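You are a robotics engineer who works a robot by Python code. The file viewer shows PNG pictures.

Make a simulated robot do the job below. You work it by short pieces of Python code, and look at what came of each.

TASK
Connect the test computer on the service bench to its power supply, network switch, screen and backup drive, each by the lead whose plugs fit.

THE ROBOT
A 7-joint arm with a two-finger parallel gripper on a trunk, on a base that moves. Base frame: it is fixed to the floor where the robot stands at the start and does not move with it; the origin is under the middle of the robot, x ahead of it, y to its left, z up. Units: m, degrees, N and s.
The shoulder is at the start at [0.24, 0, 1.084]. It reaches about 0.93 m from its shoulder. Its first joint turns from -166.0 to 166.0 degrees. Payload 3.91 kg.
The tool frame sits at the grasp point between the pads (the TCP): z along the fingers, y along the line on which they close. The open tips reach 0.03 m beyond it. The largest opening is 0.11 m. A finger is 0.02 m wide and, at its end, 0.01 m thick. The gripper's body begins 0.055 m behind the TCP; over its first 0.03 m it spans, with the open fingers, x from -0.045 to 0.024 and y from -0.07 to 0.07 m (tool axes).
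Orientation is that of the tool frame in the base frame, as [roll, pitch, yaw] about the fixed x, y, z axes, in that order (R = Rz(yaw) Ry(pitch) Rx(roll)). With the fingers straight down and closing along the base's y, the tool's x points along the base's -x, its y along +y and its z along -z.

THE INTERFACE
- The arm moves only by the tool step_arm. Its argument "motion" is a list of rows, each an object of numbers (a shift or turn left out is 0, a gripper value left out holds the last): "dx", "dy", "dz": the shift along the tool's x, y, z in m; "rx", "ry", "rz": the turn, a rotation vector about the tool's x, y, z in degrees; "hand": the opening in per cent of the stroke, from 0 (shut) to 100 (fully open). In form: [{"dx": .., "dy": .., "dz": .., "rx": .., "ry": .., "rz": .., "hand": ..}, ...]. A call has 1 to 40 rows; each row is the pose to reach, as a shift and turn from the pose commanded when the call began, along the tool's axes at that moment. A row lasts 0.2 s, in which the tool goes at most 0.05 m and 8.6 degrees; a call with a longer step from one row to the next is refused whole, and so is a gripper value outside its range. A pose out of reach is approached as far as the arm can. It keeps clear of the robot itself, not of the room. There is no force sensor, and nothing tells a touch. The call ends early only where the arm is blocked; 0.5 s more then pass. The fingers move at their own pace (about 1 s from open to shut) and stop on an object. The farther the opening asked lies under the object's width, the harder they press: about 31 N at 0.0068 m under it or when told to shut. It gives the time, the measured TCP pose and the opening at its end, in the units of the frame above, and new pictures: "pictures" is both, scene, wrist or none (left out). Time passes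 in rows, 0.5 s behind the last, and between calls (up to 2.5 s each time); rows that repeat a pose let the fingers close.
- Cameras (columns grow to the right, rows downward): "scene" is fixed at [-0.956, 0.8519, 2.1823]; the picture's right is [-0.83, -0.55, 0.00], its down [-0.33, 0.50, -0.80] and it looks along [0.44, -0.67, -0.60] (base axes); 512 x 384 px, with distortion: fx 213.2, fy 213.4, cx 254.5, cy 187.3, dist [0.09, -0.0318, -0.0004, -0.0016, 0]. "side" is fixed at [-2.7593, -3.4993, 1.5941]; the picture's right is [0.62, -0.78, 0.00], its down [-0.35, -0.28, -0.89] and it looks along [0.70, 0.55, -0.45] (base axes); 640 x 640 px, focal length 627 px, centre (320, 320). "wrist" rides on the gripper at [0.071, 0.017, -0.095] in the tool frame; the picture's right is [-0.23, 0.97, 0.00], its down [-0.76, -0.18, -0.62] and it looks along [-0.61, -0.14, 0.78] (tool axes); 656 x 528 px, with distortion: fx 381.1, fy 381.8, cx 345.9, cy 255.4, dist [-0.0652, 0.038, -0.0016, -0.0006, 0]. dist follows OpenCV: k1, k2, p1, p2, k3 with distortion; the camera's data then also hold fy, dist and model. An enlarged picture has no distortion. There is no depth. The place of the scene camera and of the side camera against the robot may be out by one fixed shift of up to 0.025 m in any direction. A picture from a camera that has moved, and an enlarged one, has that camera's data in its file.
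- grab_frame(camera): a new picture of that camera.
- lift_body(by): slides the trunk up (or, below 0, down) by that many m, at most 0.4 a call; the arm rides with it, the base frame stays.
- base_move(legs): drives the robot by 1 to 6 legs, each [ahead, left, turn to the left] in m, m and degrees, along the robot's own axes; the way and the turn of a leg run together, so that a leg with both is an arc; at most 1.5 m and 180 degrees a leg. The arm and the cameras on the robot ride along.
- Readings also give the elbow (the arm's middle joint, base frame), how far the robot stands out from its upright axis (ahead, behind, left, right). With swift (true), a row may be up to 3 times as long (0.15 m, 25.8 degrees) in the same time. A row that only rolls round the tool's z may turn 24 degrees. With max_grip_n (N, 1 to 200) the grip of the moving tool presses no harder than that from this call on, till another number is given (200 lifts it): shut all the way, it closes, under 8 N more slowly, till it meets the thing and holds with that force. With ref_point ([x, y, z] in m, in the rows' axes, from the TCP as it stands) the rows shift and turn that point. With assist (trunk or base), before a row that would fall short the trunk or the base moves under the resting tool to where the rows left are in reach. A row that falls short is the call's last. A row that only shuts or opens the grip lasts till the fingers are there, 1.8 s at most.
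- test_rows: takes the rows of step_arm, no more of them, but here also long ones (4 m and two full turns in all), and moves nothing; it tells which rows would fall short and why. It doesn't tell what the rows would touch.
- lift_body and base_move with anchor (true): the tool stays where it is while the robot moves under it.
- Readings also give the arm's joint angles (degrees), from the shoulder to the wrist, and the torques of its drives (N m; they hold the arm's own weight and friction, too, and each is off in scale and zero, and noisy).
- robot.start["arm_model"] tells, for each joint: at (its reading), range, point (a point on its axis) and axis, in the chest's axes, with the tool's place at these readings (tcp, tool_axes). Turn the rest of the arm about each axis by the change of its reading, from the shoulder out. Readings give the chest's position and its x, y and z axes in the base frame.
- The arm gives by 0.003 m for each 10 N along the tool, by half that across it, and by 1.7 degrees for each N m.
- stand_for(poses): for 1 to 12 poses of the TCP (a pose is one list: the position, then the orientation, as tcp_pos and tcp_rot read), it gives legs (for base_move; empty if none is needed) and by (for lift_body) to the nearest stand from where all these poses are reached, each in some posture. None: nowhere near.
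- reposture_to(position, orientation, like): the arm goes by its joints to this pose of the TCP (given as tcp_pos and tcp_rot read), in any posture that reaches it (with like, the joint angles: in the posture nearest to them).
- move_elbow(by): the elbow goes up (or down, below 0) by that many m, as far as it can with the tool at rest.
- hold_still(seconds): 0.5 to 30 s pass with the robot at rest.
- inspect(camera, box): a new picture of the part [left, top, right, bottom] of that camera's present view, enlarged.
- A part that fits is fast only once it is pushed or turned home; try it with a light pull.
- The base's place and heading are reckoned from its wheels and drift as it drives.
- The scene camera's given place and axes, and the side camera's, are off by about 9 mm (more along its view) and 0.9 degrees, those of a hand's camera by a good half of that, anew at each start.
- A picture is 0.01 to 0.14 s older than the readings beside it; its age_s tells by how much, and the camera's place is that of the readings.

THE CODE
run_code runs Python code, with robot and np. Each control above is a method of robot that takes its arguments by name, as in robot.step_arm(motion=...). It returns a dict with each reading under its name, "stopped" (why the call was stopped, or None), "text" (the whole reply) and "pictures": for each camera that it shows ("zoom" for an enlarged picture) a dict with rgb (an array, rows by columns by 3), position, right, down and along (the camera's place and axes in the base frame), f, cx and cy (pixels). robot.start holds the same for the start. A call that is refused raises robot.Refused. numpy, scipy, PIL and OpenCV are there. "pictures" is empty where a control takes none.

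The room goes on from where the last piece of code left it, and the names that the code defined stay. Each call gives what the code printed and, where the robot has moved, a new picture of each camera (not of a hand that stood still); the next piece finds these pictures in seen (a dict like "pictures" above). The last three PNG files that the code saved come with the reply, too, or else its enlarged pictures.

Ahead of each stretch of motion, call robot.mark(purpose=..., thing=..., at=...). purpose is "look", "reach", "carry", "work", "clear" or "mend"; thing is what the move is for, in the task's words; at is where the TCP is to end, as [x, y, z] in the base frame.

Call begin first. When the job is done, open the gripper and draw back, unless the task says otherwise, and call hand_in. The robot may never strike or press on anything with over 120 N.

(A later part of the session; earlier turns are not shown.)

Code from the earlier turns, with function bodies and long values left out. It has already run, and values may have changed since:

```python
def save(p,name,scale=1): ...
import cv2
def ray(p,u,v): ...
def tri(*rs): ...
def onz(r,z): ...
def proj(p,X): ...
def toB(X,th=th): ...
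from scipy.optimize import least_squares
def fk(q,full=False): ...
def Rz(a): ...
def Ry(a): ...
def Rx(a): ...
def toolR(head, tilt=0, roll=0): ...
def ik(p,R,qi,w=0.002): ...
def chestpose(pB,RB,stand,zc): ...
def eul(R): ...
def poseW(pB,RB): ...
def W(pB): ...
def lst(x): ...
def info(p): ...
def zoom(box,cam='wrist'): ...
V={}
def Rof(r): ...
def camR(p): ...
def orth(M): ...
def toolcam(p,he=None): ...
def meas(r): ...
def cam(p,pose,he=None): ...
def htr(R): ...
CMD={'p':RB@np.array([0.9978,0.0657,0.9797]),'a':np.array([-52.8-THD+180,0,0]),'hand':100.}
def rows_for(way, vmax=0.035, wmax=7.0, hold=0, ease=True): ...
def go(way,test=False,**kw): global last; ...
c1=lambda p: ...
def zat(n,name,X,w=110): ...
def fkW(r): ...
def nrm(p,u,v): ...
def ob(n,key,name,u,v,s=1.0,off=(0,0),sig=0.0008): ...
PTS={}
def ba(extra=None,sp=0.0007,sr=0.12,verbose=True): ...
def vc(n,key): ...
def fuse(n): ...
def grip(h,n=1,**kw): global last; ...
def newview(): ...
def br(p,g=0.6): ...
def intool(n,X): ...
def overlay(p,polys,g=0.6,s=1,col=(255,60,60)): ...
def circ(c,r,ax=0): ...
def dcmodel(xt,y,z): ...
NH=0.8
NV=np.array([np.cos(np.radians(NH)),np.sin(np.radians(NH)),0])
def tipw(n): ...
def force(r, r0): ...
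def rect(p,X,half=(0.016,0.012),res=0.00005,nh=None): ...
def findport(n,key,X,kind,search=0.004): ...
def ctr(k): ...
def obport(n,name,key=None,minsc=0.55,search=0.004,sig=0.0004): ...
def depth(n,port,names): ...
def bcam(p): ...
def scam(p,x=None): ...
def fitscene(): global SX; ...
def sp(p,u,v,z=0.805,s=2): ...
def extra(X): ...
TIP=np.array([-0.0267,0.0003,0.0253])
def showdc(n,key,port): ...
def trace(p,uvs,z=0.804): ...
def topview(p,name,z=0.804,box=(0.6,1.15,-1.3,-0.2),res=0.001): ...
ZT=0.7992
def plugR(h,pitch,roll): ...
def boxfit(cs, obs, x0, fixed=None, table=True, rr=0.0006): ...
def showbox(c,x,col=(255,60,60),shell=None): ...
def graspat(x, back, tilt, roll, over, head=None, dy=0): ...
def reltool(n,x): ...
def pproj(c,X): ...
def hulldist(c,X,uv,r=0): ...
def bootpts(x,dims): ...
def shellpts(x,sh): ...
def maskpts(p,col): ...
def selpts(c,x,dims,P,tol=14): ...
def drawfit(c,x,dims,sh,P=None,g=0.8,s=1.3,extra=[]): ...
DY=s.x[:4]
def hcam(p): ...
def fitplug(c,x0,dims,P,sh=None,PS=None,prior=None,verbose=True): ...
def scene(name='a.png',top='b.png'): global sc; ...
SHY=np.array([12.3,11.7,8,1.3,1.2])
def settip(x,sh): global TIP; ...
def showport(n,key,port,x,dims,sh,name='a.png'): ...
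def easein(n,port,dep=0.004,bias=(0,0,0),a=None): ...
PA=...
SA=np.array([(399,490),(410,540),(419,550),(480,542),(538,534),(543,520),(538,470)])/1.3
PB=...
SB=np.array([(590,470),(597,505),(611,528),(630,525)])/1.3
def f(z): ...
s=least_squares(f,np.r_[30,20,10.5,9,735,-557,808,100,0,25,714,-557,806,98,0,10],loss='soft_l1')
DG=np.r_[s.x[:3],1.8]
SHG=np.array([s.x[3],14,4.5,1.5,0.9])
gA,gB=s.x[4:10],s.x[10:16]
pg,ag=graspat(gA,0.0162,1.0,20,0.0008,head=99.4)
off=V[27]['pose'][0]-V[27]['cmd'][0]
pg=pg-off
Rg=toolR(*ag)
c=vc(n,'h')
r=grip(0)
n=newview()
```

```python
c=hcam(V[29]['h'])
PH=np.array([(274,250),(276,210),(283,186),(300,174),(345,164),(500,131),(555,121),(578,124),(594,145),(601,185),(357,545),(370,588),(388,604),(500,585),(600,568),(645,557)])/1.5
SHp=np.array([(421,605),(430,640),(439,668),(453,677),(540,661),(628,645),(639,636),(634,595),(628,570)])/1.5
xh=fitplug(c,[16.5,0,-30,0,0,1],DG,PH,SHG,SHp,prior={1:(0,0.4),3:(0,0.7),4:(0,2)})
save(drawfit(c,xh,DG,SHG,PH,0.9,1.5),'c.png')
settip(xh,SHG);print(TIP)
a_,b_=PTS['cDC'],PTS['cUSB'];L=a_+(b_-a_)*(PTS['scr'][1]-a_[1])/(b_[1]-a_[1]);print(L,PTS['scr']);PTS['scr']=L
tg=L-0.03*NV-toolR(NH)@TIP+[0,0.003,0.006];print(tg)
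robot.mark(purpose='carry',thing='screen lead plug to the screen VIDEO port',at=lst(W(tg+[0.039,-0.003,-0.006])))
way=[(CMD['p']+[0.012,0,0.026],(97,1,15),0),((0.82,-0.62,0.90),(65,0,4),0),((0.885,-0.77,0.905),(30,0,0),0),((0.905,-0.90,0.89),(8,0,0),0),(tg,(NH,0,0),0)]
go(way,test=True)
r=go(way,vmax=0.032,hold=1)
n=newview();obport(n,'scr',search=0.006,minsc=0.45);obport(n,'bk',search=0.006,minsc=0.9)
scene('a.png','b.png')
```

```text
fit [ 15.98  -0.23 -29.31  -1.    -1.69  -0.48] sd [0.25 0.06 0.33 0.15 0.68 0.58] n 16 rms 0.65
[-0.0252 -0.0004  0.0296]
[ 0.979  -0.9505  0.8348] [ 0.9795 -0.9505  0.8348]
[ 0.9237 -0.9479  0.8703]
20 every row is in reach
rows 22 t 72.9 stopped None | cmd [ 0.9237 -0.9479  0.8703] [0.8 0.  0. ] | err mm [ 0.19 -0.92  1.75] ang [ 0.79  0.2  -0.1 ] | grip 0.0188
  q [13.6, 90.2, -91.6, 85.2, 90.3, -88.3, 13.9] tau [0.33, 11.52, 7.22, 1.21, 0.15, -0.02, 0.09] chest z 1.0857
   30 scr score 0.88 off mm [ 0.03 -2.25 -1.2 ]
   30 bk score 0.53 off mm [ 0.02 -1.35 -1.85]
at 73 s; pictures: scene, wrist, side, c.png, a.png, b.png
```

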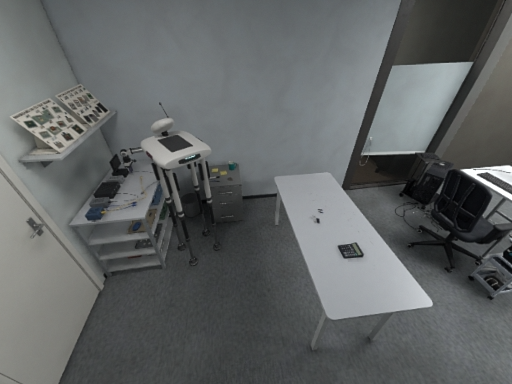

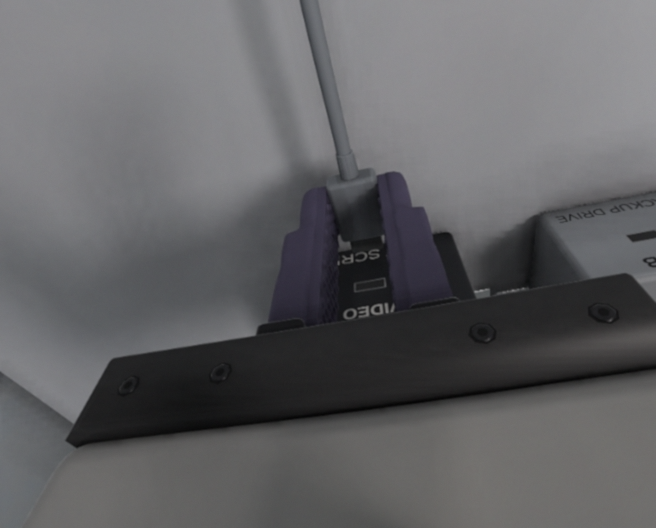

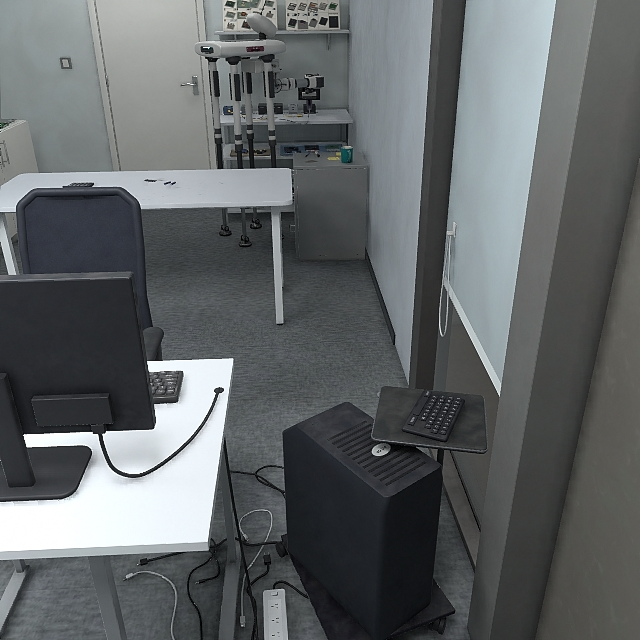

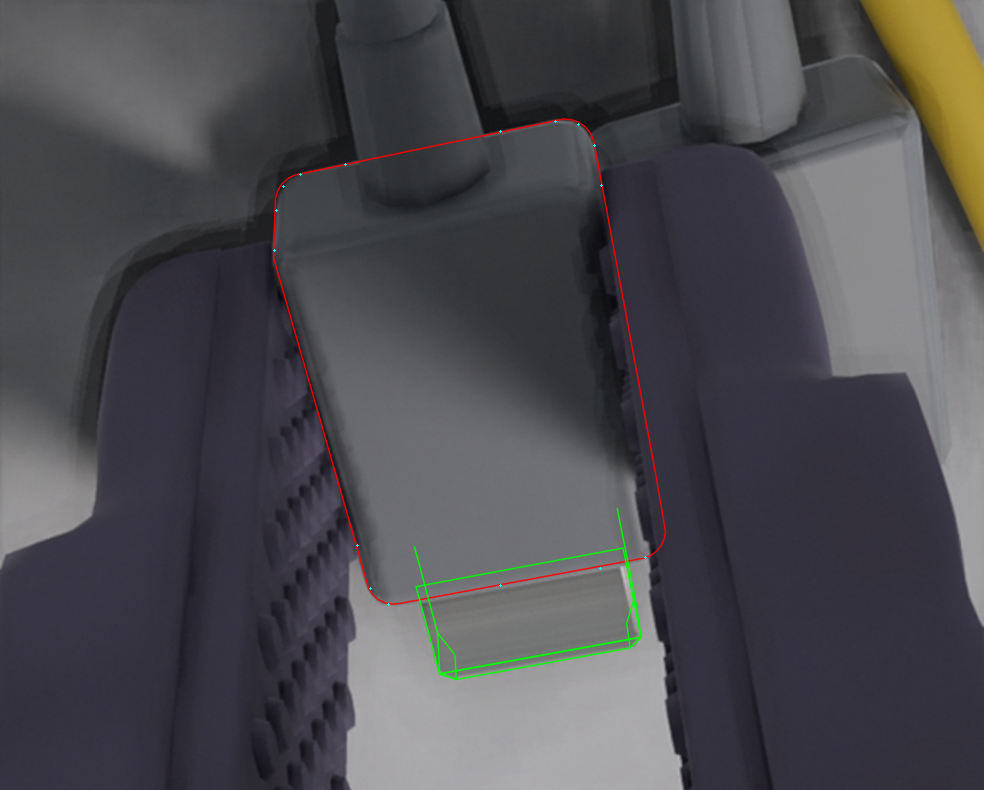

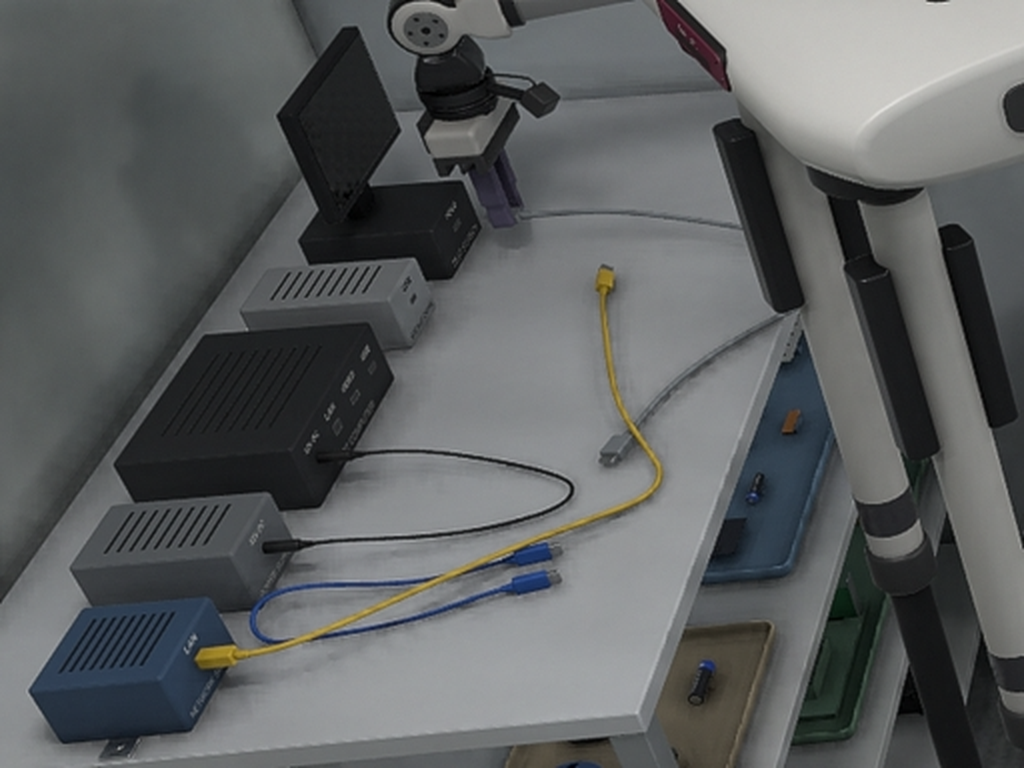

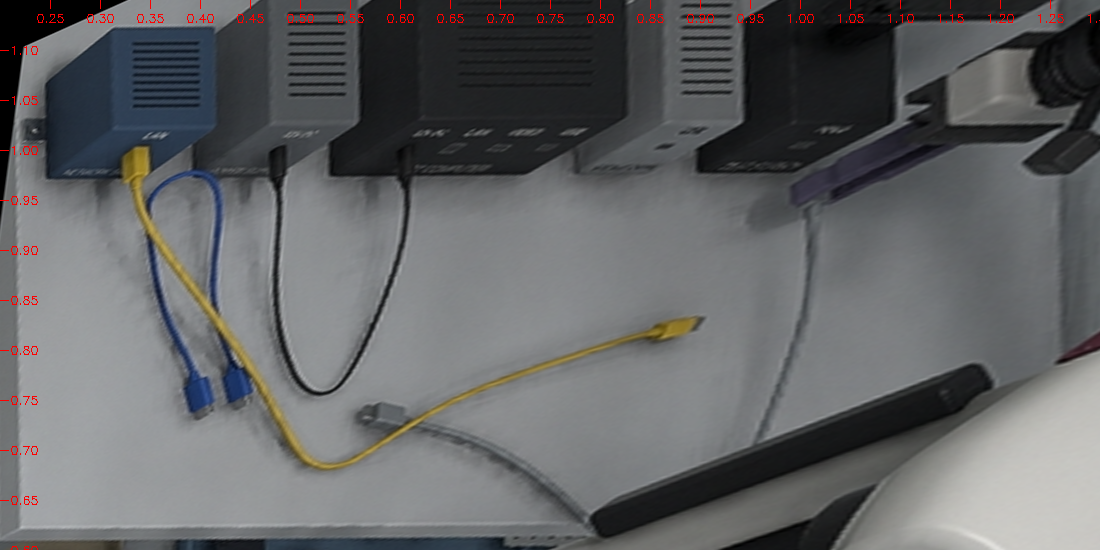

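```python
V[30]['fit']=V[30]['pose']
uv,Xc,sc_,im=findport(30,'Pscr',PTS['scr'],'vid',0.005);PTS['scr']=Xc
V[30]['h']=zoom([285,150,435,270])
def pre(n,port,a,gap=0.0045):
    # command that puts the tip 'gap' before the port, with the hand at angles a
    p,R=V[n]['fit'];Rn=R@toolR(*CMD['a']).T@toolR(*a)
    return CMD['p']+(PTS[port]-gap*NV-(p+Rn@TIP))
an=(1.6,0.8,0.3);pt=pre(30,'scr',an);d=pt-CMD['p'];print(d)
r=go([(CMD['p']+d*[0.6,1,1],an,0),(pt,an,0)],vmax=0.015,hold=1)
n=newview();V[n]['port']=zoom([310,205,420,293]);obport(n,'scr','port',minsc=0.4)
ba(extra=extra,verbose=False);print(PTS['scr'])
showport(n,'port','scr',xh,DG,SHG);save(br(V[n]['port'],0.6),'b.png',1.5)
```

```text
[ 0.0248 -0.0046 -0.0086]
rows 5 t 73.9 stopped None | cmd [ 0.9485 -0.9526  0.8617] [1.6 0.8 0.3] | err mm [1.08 0.43 0.18] ang [1.79 1.1  0.4 ] | grip 0.0188
  q [10.2, 88.7, -91.5, 79.2, 89.3, -87.1, 10.4] tau [0.49, 12.31, 6.65, 1.05, 0.09, 0.02, 0.06] chest z 1.0857
   31 scr score 0.86 off mm [-0.01  0.5   1.4 ]
[ 0.9788 -0.9525  0.8345]
resid [4.09 0.15 2.71] plug angles [ 0.74 -0.6  -0.07]
at 74 s; pictures: scene, wrist, side, a.png, b.png
```

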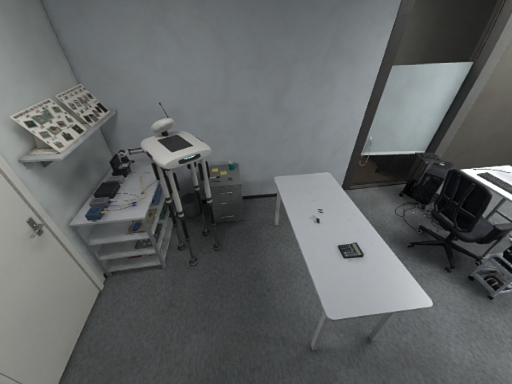

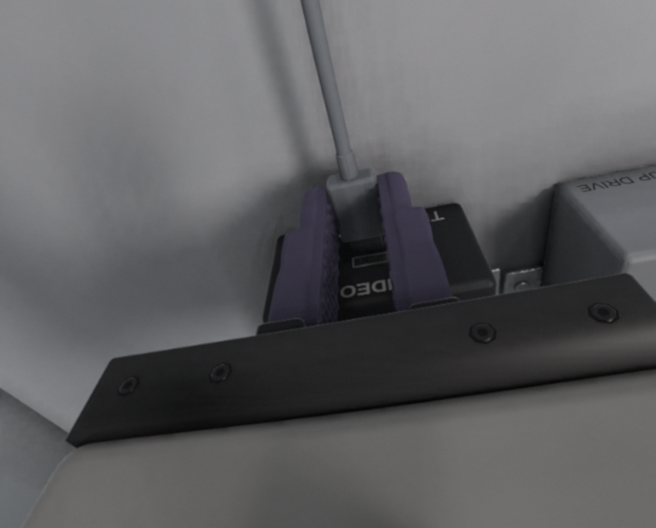

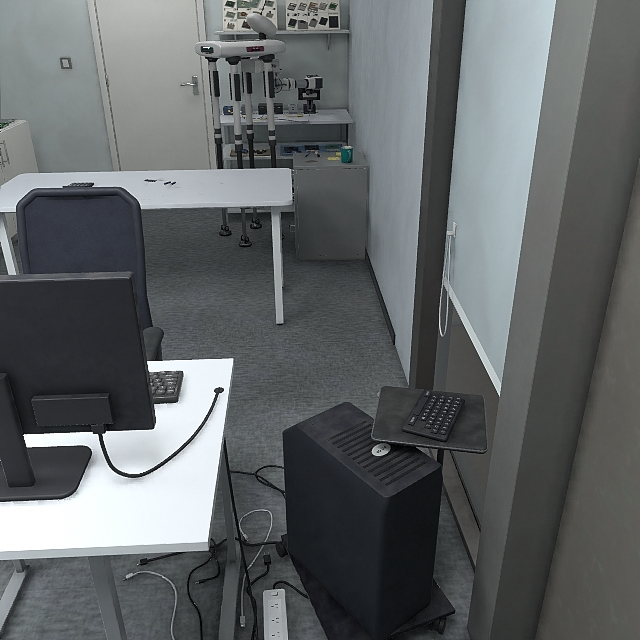

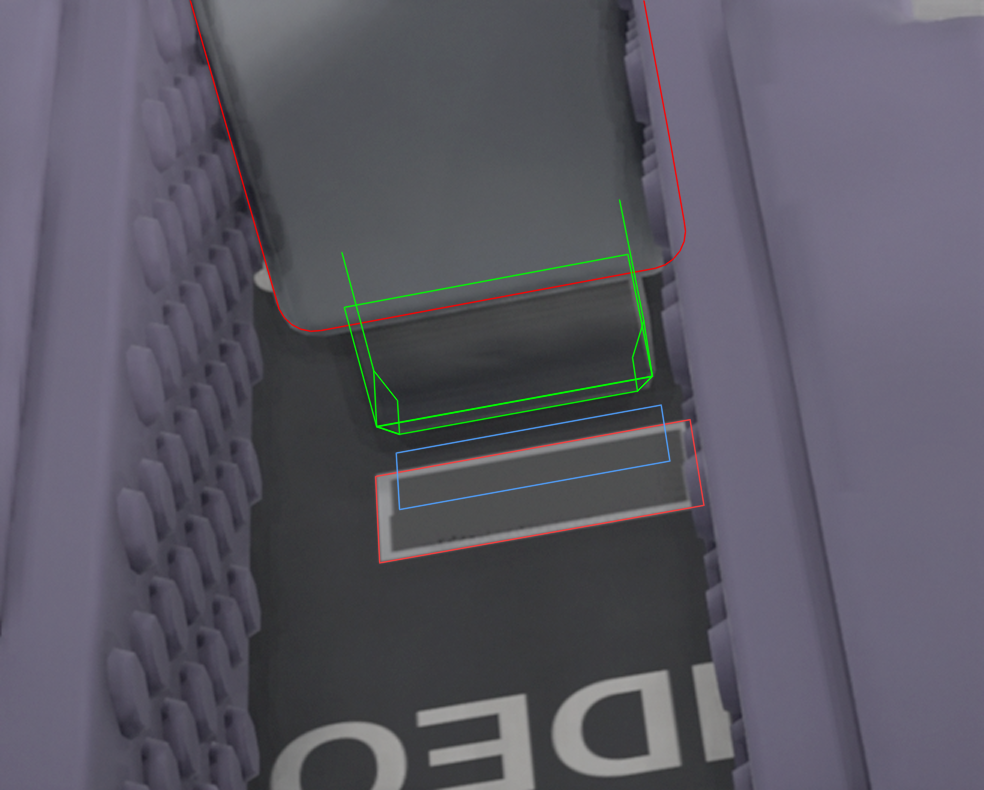

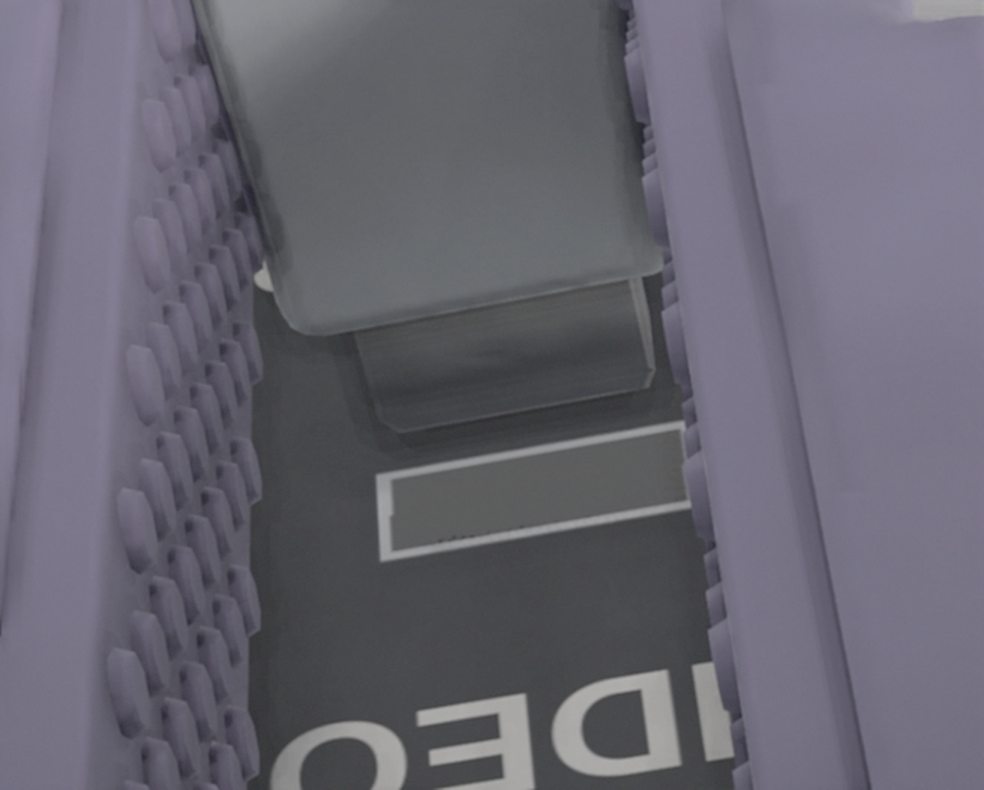

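```python
robot.mark(purpose='work',thing='push the screen plug into the screen',at=lst(W(CMD['p']+NV*0.0135+[0,0,0.0025])))
r=easein(31,'scr',0.004,(0,-0.0001,-0.0001))
n=newview();print(force(r,V[31]['r']));V[n]['port']=zoom([310,195,420,283])
V[n]['fit']=V[n]['pose'];print((V[n]['pose'][0]-V[n]['cmd'][0])*1e3)
save(br(V[n]['port'],0.6),'b.png',1.5)
```

```text
rows 4 t 75.0 stopped None | cmd [ 0.9566 -0.9524  0.8643] [1.6 0.8 0.3] | err mm [-0.64 -1.65  0.67] ang [1.59 0.8  0.4 ] | grip 0.0188
  q [9.0, 88.8, -91.2, 77.4, 89.4, -87.7, 9.8] tau [-0.15, 13.53, 7.93, 1.05, -0.12, 0.66, 0.05] chest z 1.0857
[ 2.8 -0.3  1.8]
[-1.1522 -1.6566 -0.8721]
at 75 s; pictures: scene, wrist, side, b.png
```

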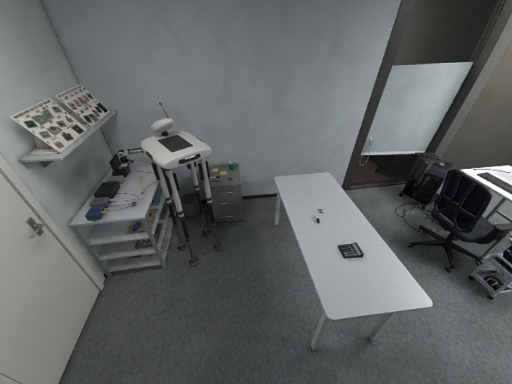

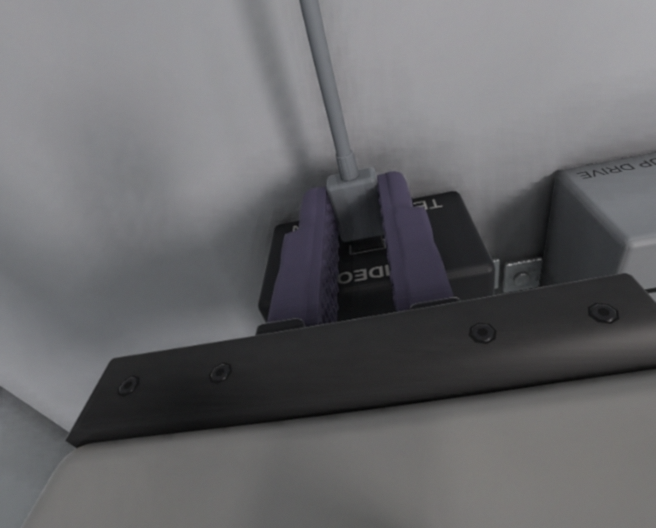

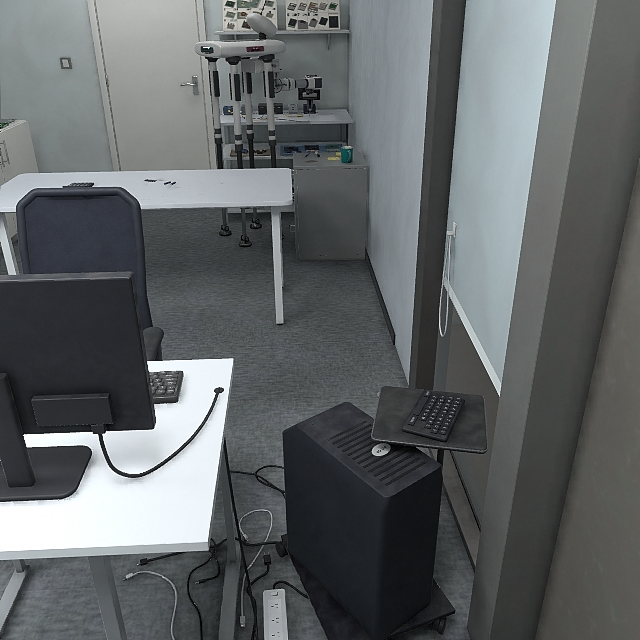

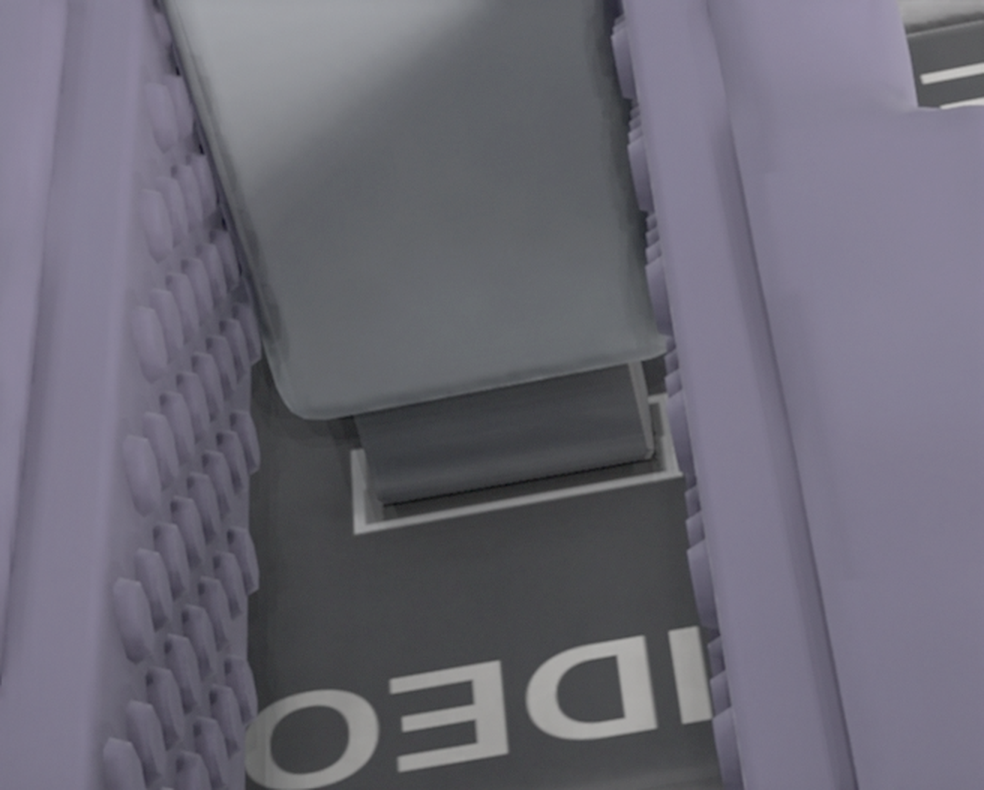

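```python
r=go([(CMD['p']+NV*0.0108+[0,0,0.0002],None,0)],vmax=0.004)
n=newview();print(force(r,V[31]['r']));V[n]['port']=zoom([310,195,420,283])
V[n]['fit']=V[n]['pose'];print((V[n]['pose'][0]-V[n]['cmd'][0])*1e3,(PTS['scr']-tipw(n))*1e3)
save(br(V[n]['port'],0.6),'b.png',1.5)
```

```text
rows 5 t 76.3 stopped None | cmd [ 0.9674 -0.9523  0.8645] [1.6 0.8 0.3] | err mm [-5.07 -0.73 -0.03] ang [1.39 0.1  0.4 ] | grip 0.0188
  q [7.1, 88.8, -91.2, 74.6, 89.5, -88.4, 9.1] tau [-4.88, 14.05, 8.92, 0.34, -0.35, 2.27, 0.06] chest z 1.0858
[10.5  0.8  0.7]
[-5.0545 -0.9915 -1.0488] [-8.8279  0.3315  0.5706]
at 76 s; pictures: scene, wrist, side, b.png
```

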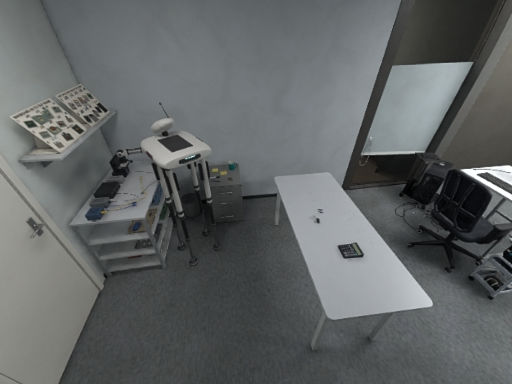

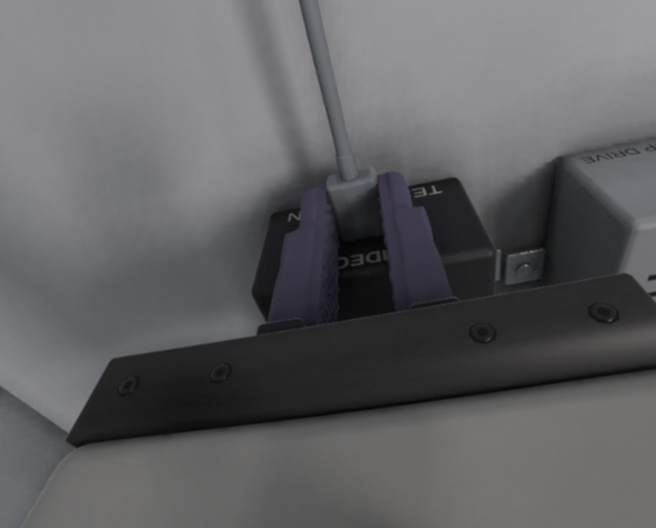

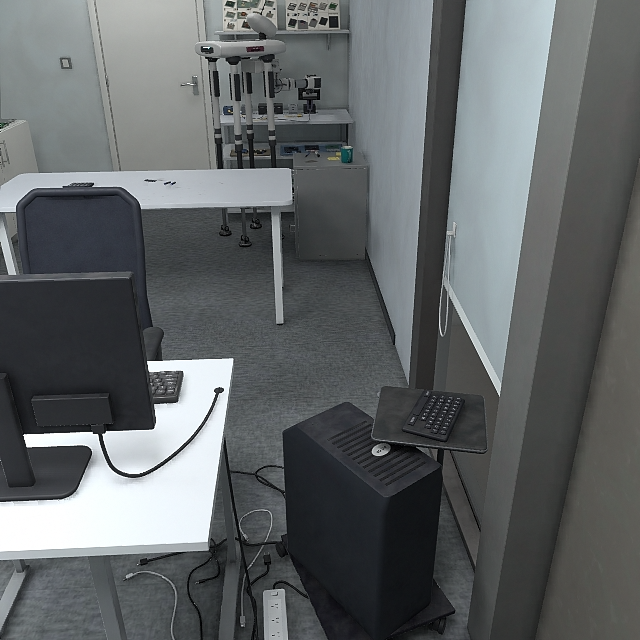

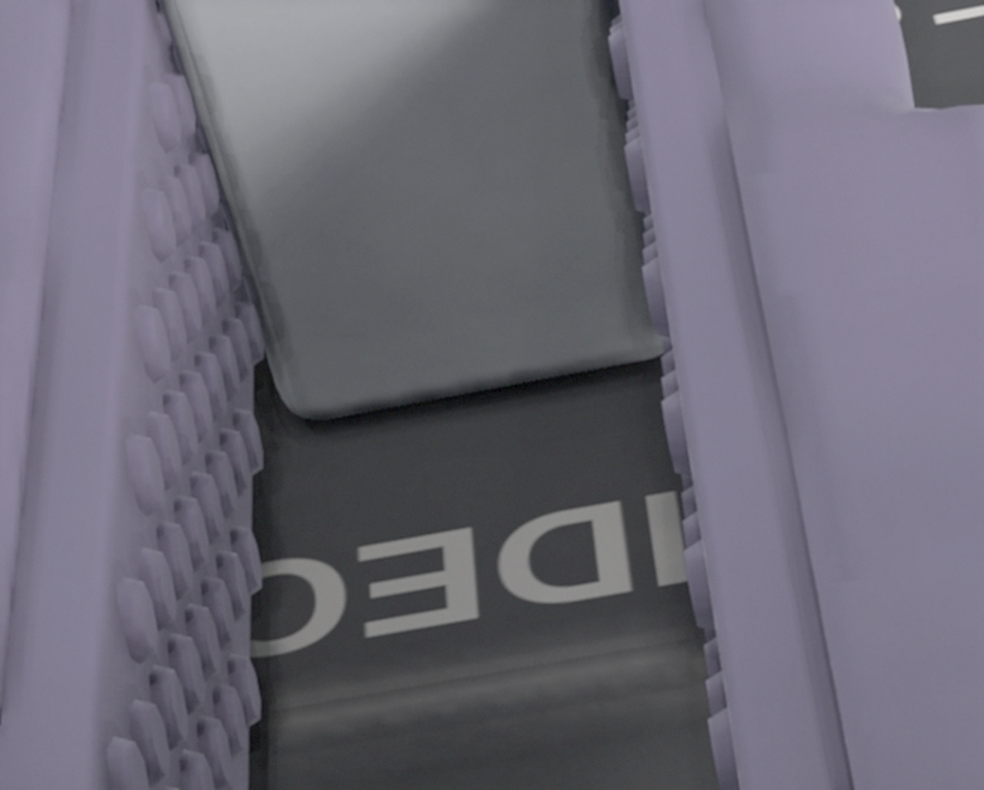

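```python
def onface(n,key,uv,port,s=1.5):
    o,d=ray(vc(n,key),uv[0]/s,uv[1]/s);return o+d*((PTS[port]-o)@NV)/(d@NV)
def gapof(n,key,uv,dz,x,s=1.5):
    o,d=ray(hcam(V[n][key]),uv[0]/s,uv[1]/s);return (onz((o,d),x[2]*1e-3+dz)*1e3-x[:3])
E=onface(31,'port',(527,694),'scr')-PTS['scr'];print(E)
print(gapof(32,'port',(500,661),E[2],xh),gapof(33,'port',(470,527),E[2],xh))
r=go([(CMD['p']-NV*0.0066,None,0)],vmax=0.004)
n=newview();print(force(r,V[31]['r']));V[n]['port']=zoom([310,195,420,283]);print((V[n]['pose'][0]-V[n]['cmd'][0])*1e3)
save(np.hstack([br(V[n-1]['port'],0.7),br(V[n]['port'],0.7)]),'c.png')
a=robot.inspect(camera='scene',box=[134,172,152,198])['pictures']['zoom'];save(a,'a.png',2.4)
topview(scam(a),'b.png',box=(0.64,0.9,-0.98,-0.48),res=0.0004)
```

```text
[ 0.     -0.0014  0.0147]
[ 7.8511 -1.4497 14.6836] [-0.3491 -1.1756 14.6836]
rows 3 t 77.2 stopped None | cmd [ 0.9608 -0.9524  0.8645] [1.6 0.8 0.3] | err mm [ 1.1  -0.52 -0.33] ang [1.39 1.1  0.1 ] | grip 0.0188
  q [8.0, 88.7, -91.0, 76.1, 88.9, -87.6, 9.8] tau [-1.15, 13.06, 7.8, 2.35, 1.13, -0.3, 0.03] chest z 1.0865
[-2.5  4.   3.7]
[ 1.4521 -0.3857 -0.6578]
at 77 s; pictures: scene, wrist, side, c.png, a.png, b.png
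```

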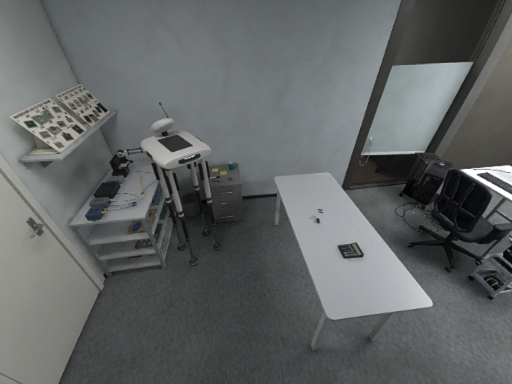

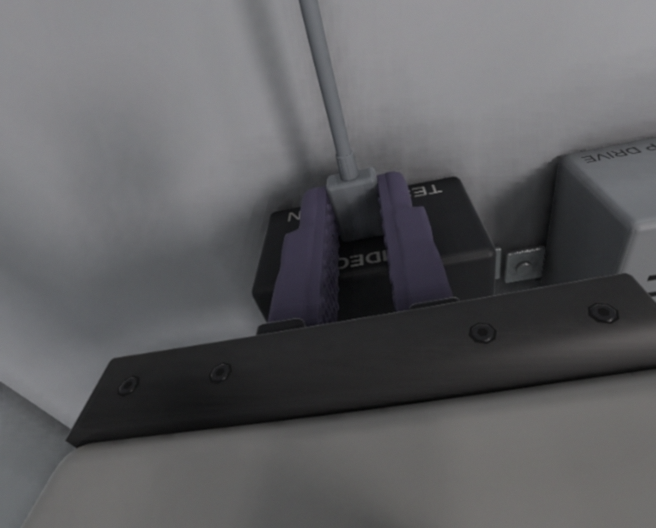

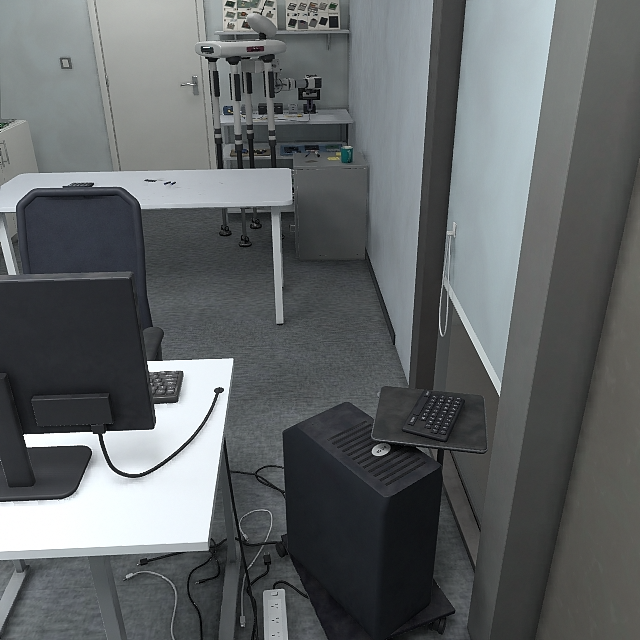

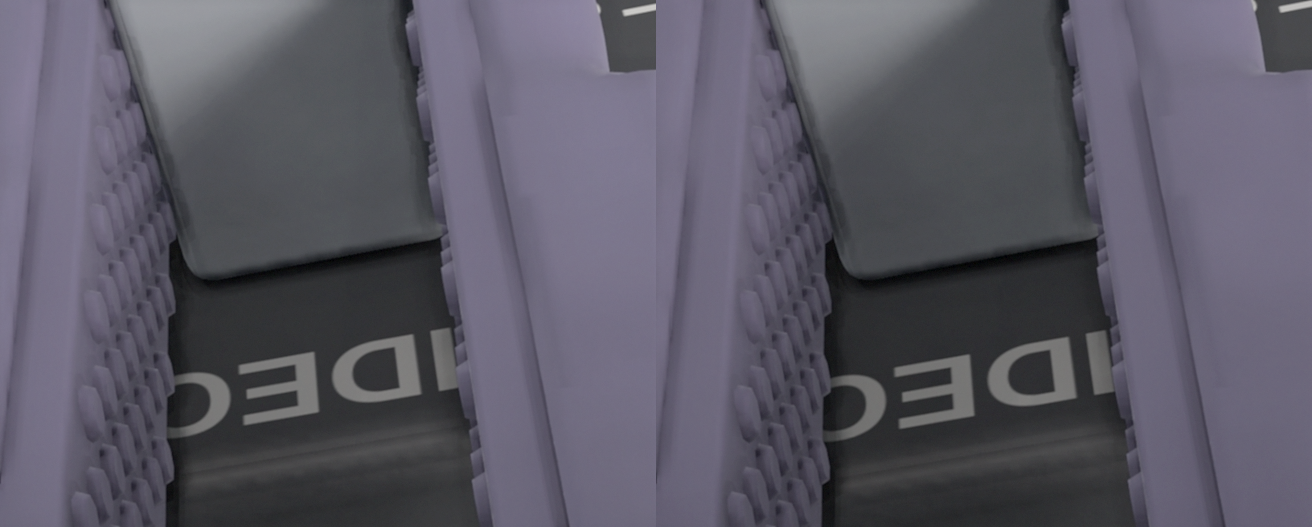

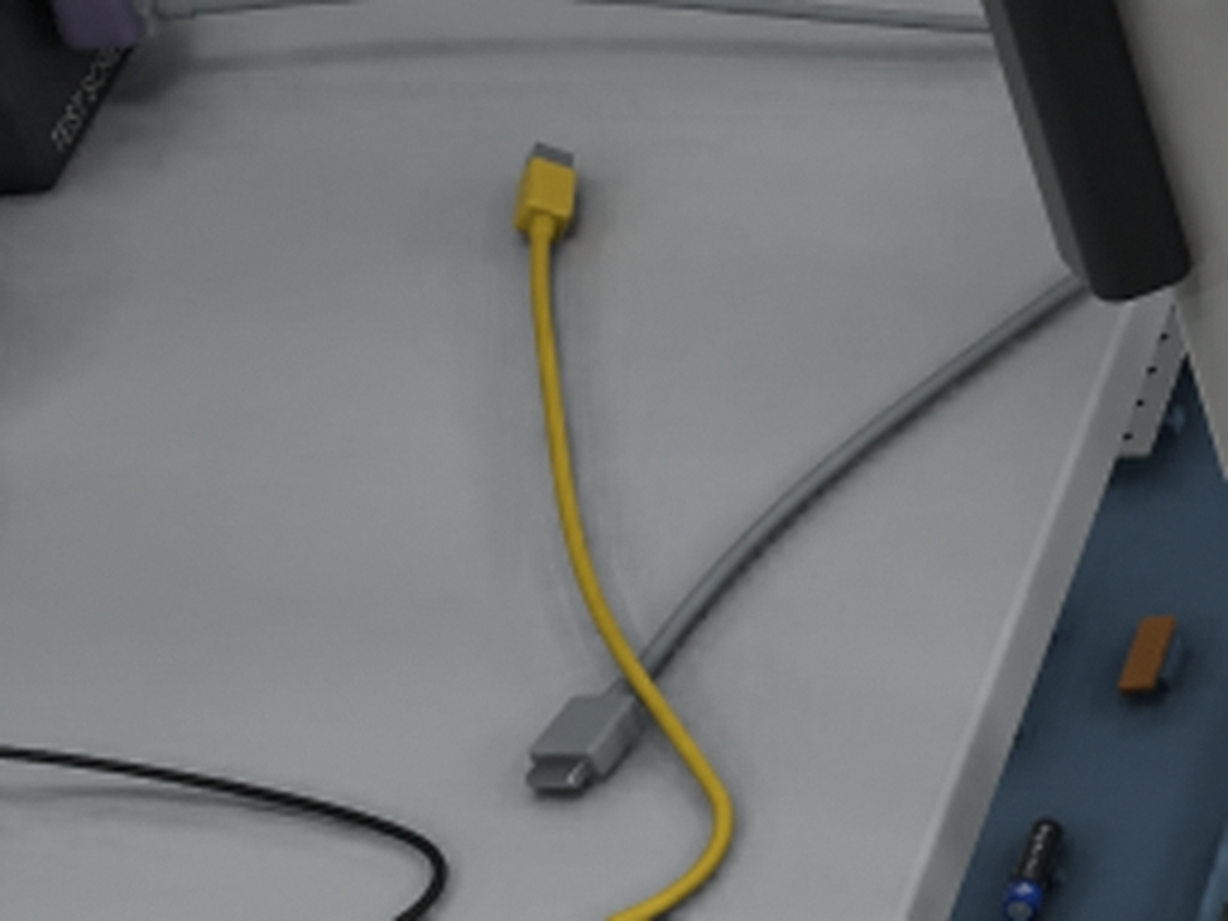

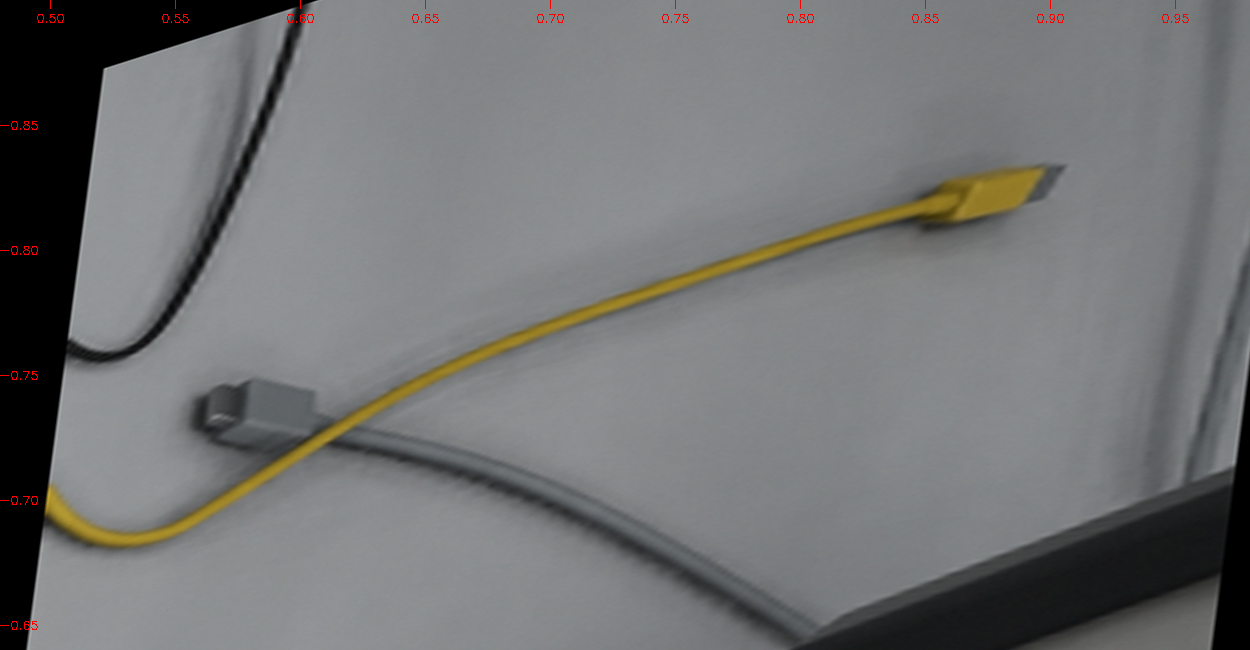

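```python
Y2=sp(a,546,195,0.808,2.4);print(Y2,sp(a,553,152,0.808,2.4),sp(a,542,235,0.808,2.4))
robot.mark(purpose='clear',thing='screen plug in the screen',at=lst(W(CMD['p']+[-0.005,0,0.03])))
r=go([(CMD['p']+NV*0.0013,None,32)],hold=1)
robot.mark(purpose='reach',thing='network lead, plug for the computer',at=lst(W(Y2+[-0.008,0,0.027])))
ag=(-77,3,16);Rg=toolR(*ag);pg=Y2-Rg@[0,0,0.03+0.035]
way=[(CMD['p']+[-0.007,0,0.026],(0,1,0),32),((0.89,-0.925,0.91),(-30,2,5),30),(pg+[0.012,-0.005,0.015],(-68,3,14),28),(pg,ag,28)]
r=go(way,vmax=0.04,hold=1)
n=newview()
a1=zat(n,'y',Y2+[0,-0.003,0],140);c=vc(n,'y')
x0=np.r_[(Y2+[0.003,-0.0135,0])*1e3,-77,2,20]
P=maskpts(c,'y');x=fitplug(c,x0,DY,selpts(c,x0,DY,P,60),prior={2:(808,1.5)});P=selpts(c,x,DY,P,8);x=fitplug(c,x,DY,P,prior={2:(808,1.5)})
print('low point',bootpts(x,DY)[:,2].min()-DY[3]*1e-3)
save(drawfit(c,x,DY,SHY,P,0.8,1.5),'a.png');y2n=x
```

```text
[ 0.8202 -0.8685  0.808 ] [ 0.8247 -0.8934  0.808 ] [ 0.8152 -0.8456  0.808 ]
rows 3 t 78.1 stopped None | cmd [ 0.9621 -0.9524  0.8645] [1.6 0.8 0.3] | err mm [2.66 0.15 2.07] ang [1.39 1.1  0.1 ] | grip 0.0348
  q [7.7, 88.7, -90.9, 75.9, 88.8, -87.7, 9.8] tau [0.59, 12.56, 6.61, 1.1, 0.21, -0.02, 0.05] chest z 1.0862
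rows 16 t 81.6 stopped None | cmd [ 0.802  -0.8692  0.8704] [-77.   3.  16.] | err mm [ 1.88 -0.31  0.5 ] ang [-77.81   2.78  16.42] | grip 0.0318
  q [37.0, 86.2, -91.0, 127.1, 77.9, -77.3, 111.3] tau [0.53, 8.65, 6.67, 1.38, 0.11, 0.15, 0.09] chest z 1.0848
fit [ 820.77 -878.84  808.17  -78.41   -0.22   37.21] sd [0.16 0.3  0.44 0.31 1.08 0.94] n 223 rms 0.34
fit [ 820.78 -878.85  808.15  -78.4    -0.24   37.25] sd [0.17 0.32 0.49 0.31 1.08 0.97] n 215 rms 0.34
low point 0.7998019413318506
at 82 s; pictures: scene, wrist, side, a.png
```

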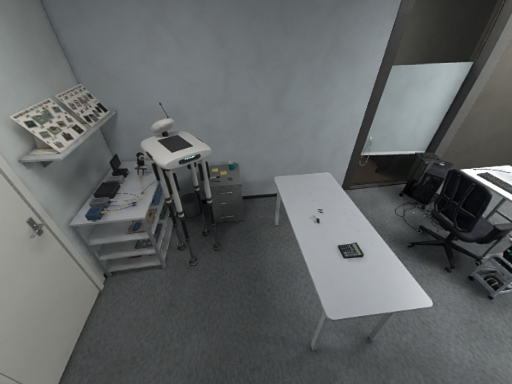

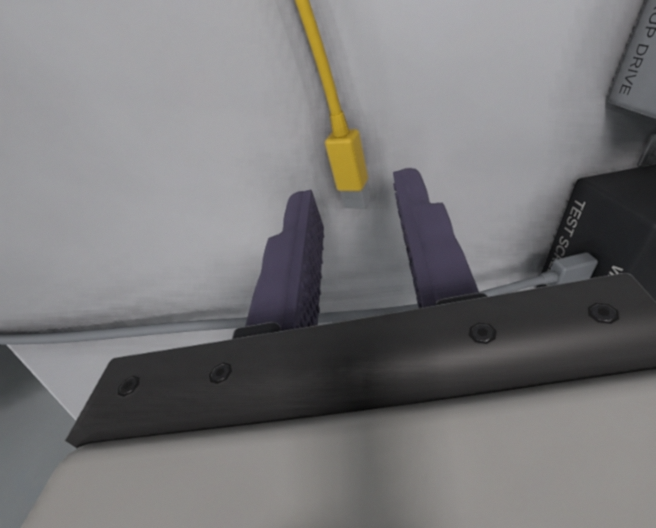

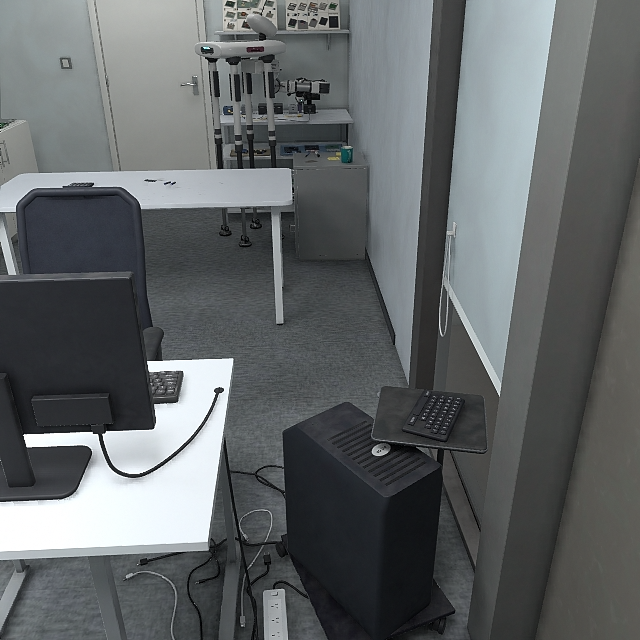

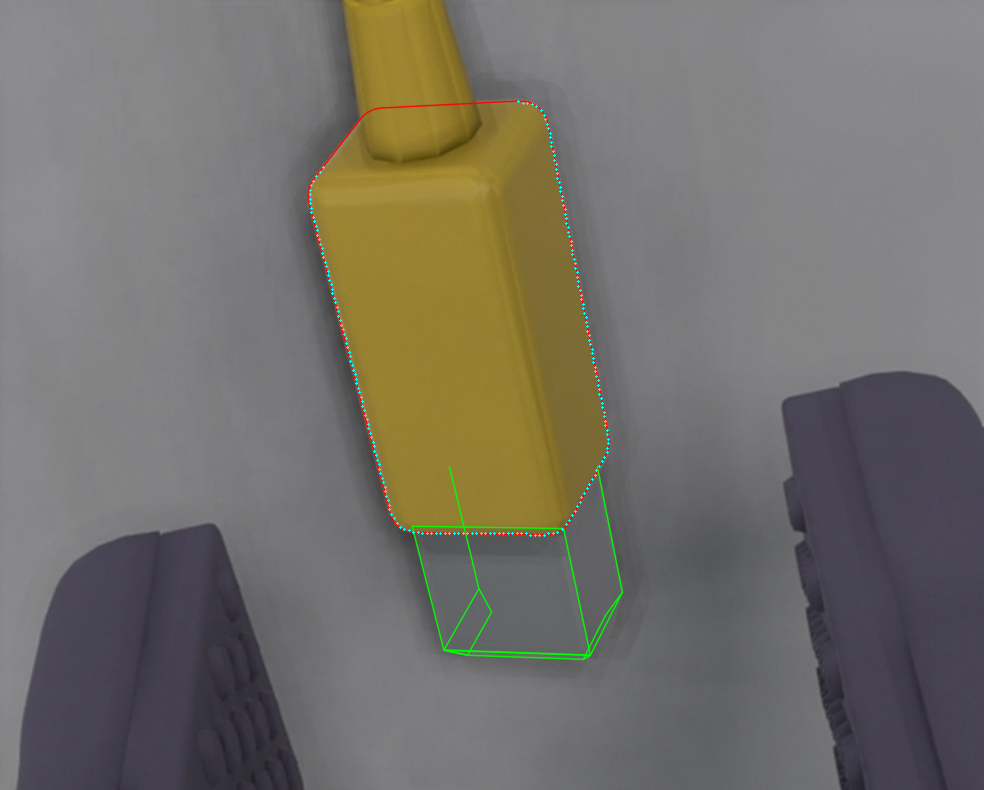

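```python
pg,ag=graspat(y2n,0.0158,0,23,0.002)
off=V[35]['pose'][0]-V[35]['cmd'][0];print(off)
pg=pg-off-[0,0,0.0007];Rg=toolR(*ag)
r=go([(pg-Rg[:,2]*0.016,ag,21),(pg-Rg[:,2]*0.004,ag,19),(pg,ag,17.5)],vmax=0.014,hold=1)
n=newview();V[n]['h']=zoom([285,150,435,270]);c=hcam(V[n]['h']);x0=np.array([16,0,-28,0,0,14.])
x=fitplug(c,x0,DY,selpts(c,x0,DY,maskpts(c,'y'),30));P=selpts(c,x,DY,maskpts(c,'y'),6);x=fitplug(c,x,DY,P)
save(drawfit(c,x,DY,SHY,P,0.8,1.0),'a.png')
if abs(x[1])<1.6 and -30.5<x[2]<-26 and 14<x[0]<18.5:
    r=grip(0)
    n=newview();V[n]['h']=zoom([285,150,435,270]);c=hcam(V[n]['h']);x0=np.array([x[0],0,x[2],0,0,2.])
    x=fitplug(c,x0,DY,selpts(c,x0,DY,maskpts(c,'y'),25),prior={1:(0,0.4),3:(0,0.7),4:(0,2)});P=selpts(c,x,DY,maskpts(c,'y'),5);xh=fitplug(c,x,DY,P,prior={1:(0,0.4),3:(0,0.7),4:(0,2)})
    save(drawfit(c,xh,DY,SHY,P,0.8,1.5),'b.png')
```

```text
[0.0012 0.0009 0.0002]
rows 6 t 83.3 stopped None | cmd [ 0.8057 -0.8664  0.8331] [-78.4023   0.      23.    ] | err mm [ 1.61 -0.8   4.01] ang [-78.41   0.28  23.3 ] | grip 0.0235
  q [41.2, 80.3, -95.5, 128.0, 71.0, -69.7, 109.7] tau [0.45, 6.96, 4.0, 1.89, 0.24, -0.01, -0.01] chest z 1.085
fit [ 14.79  -1.07 -30.41  -1.79  -3.49  10.4 ] sd [0.54 0.09 0.57 0.32 1.77 1.11] n 227 rms 3.81
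fit [ 15.9   -0.78 -31.28  -0.29   0.53  14.26] sd [0.41 0.07 0.44 0.26 1.3  0.98] n 204 rms 1.39
at 83 s; pictures: scene, wrist, side, a.png
```

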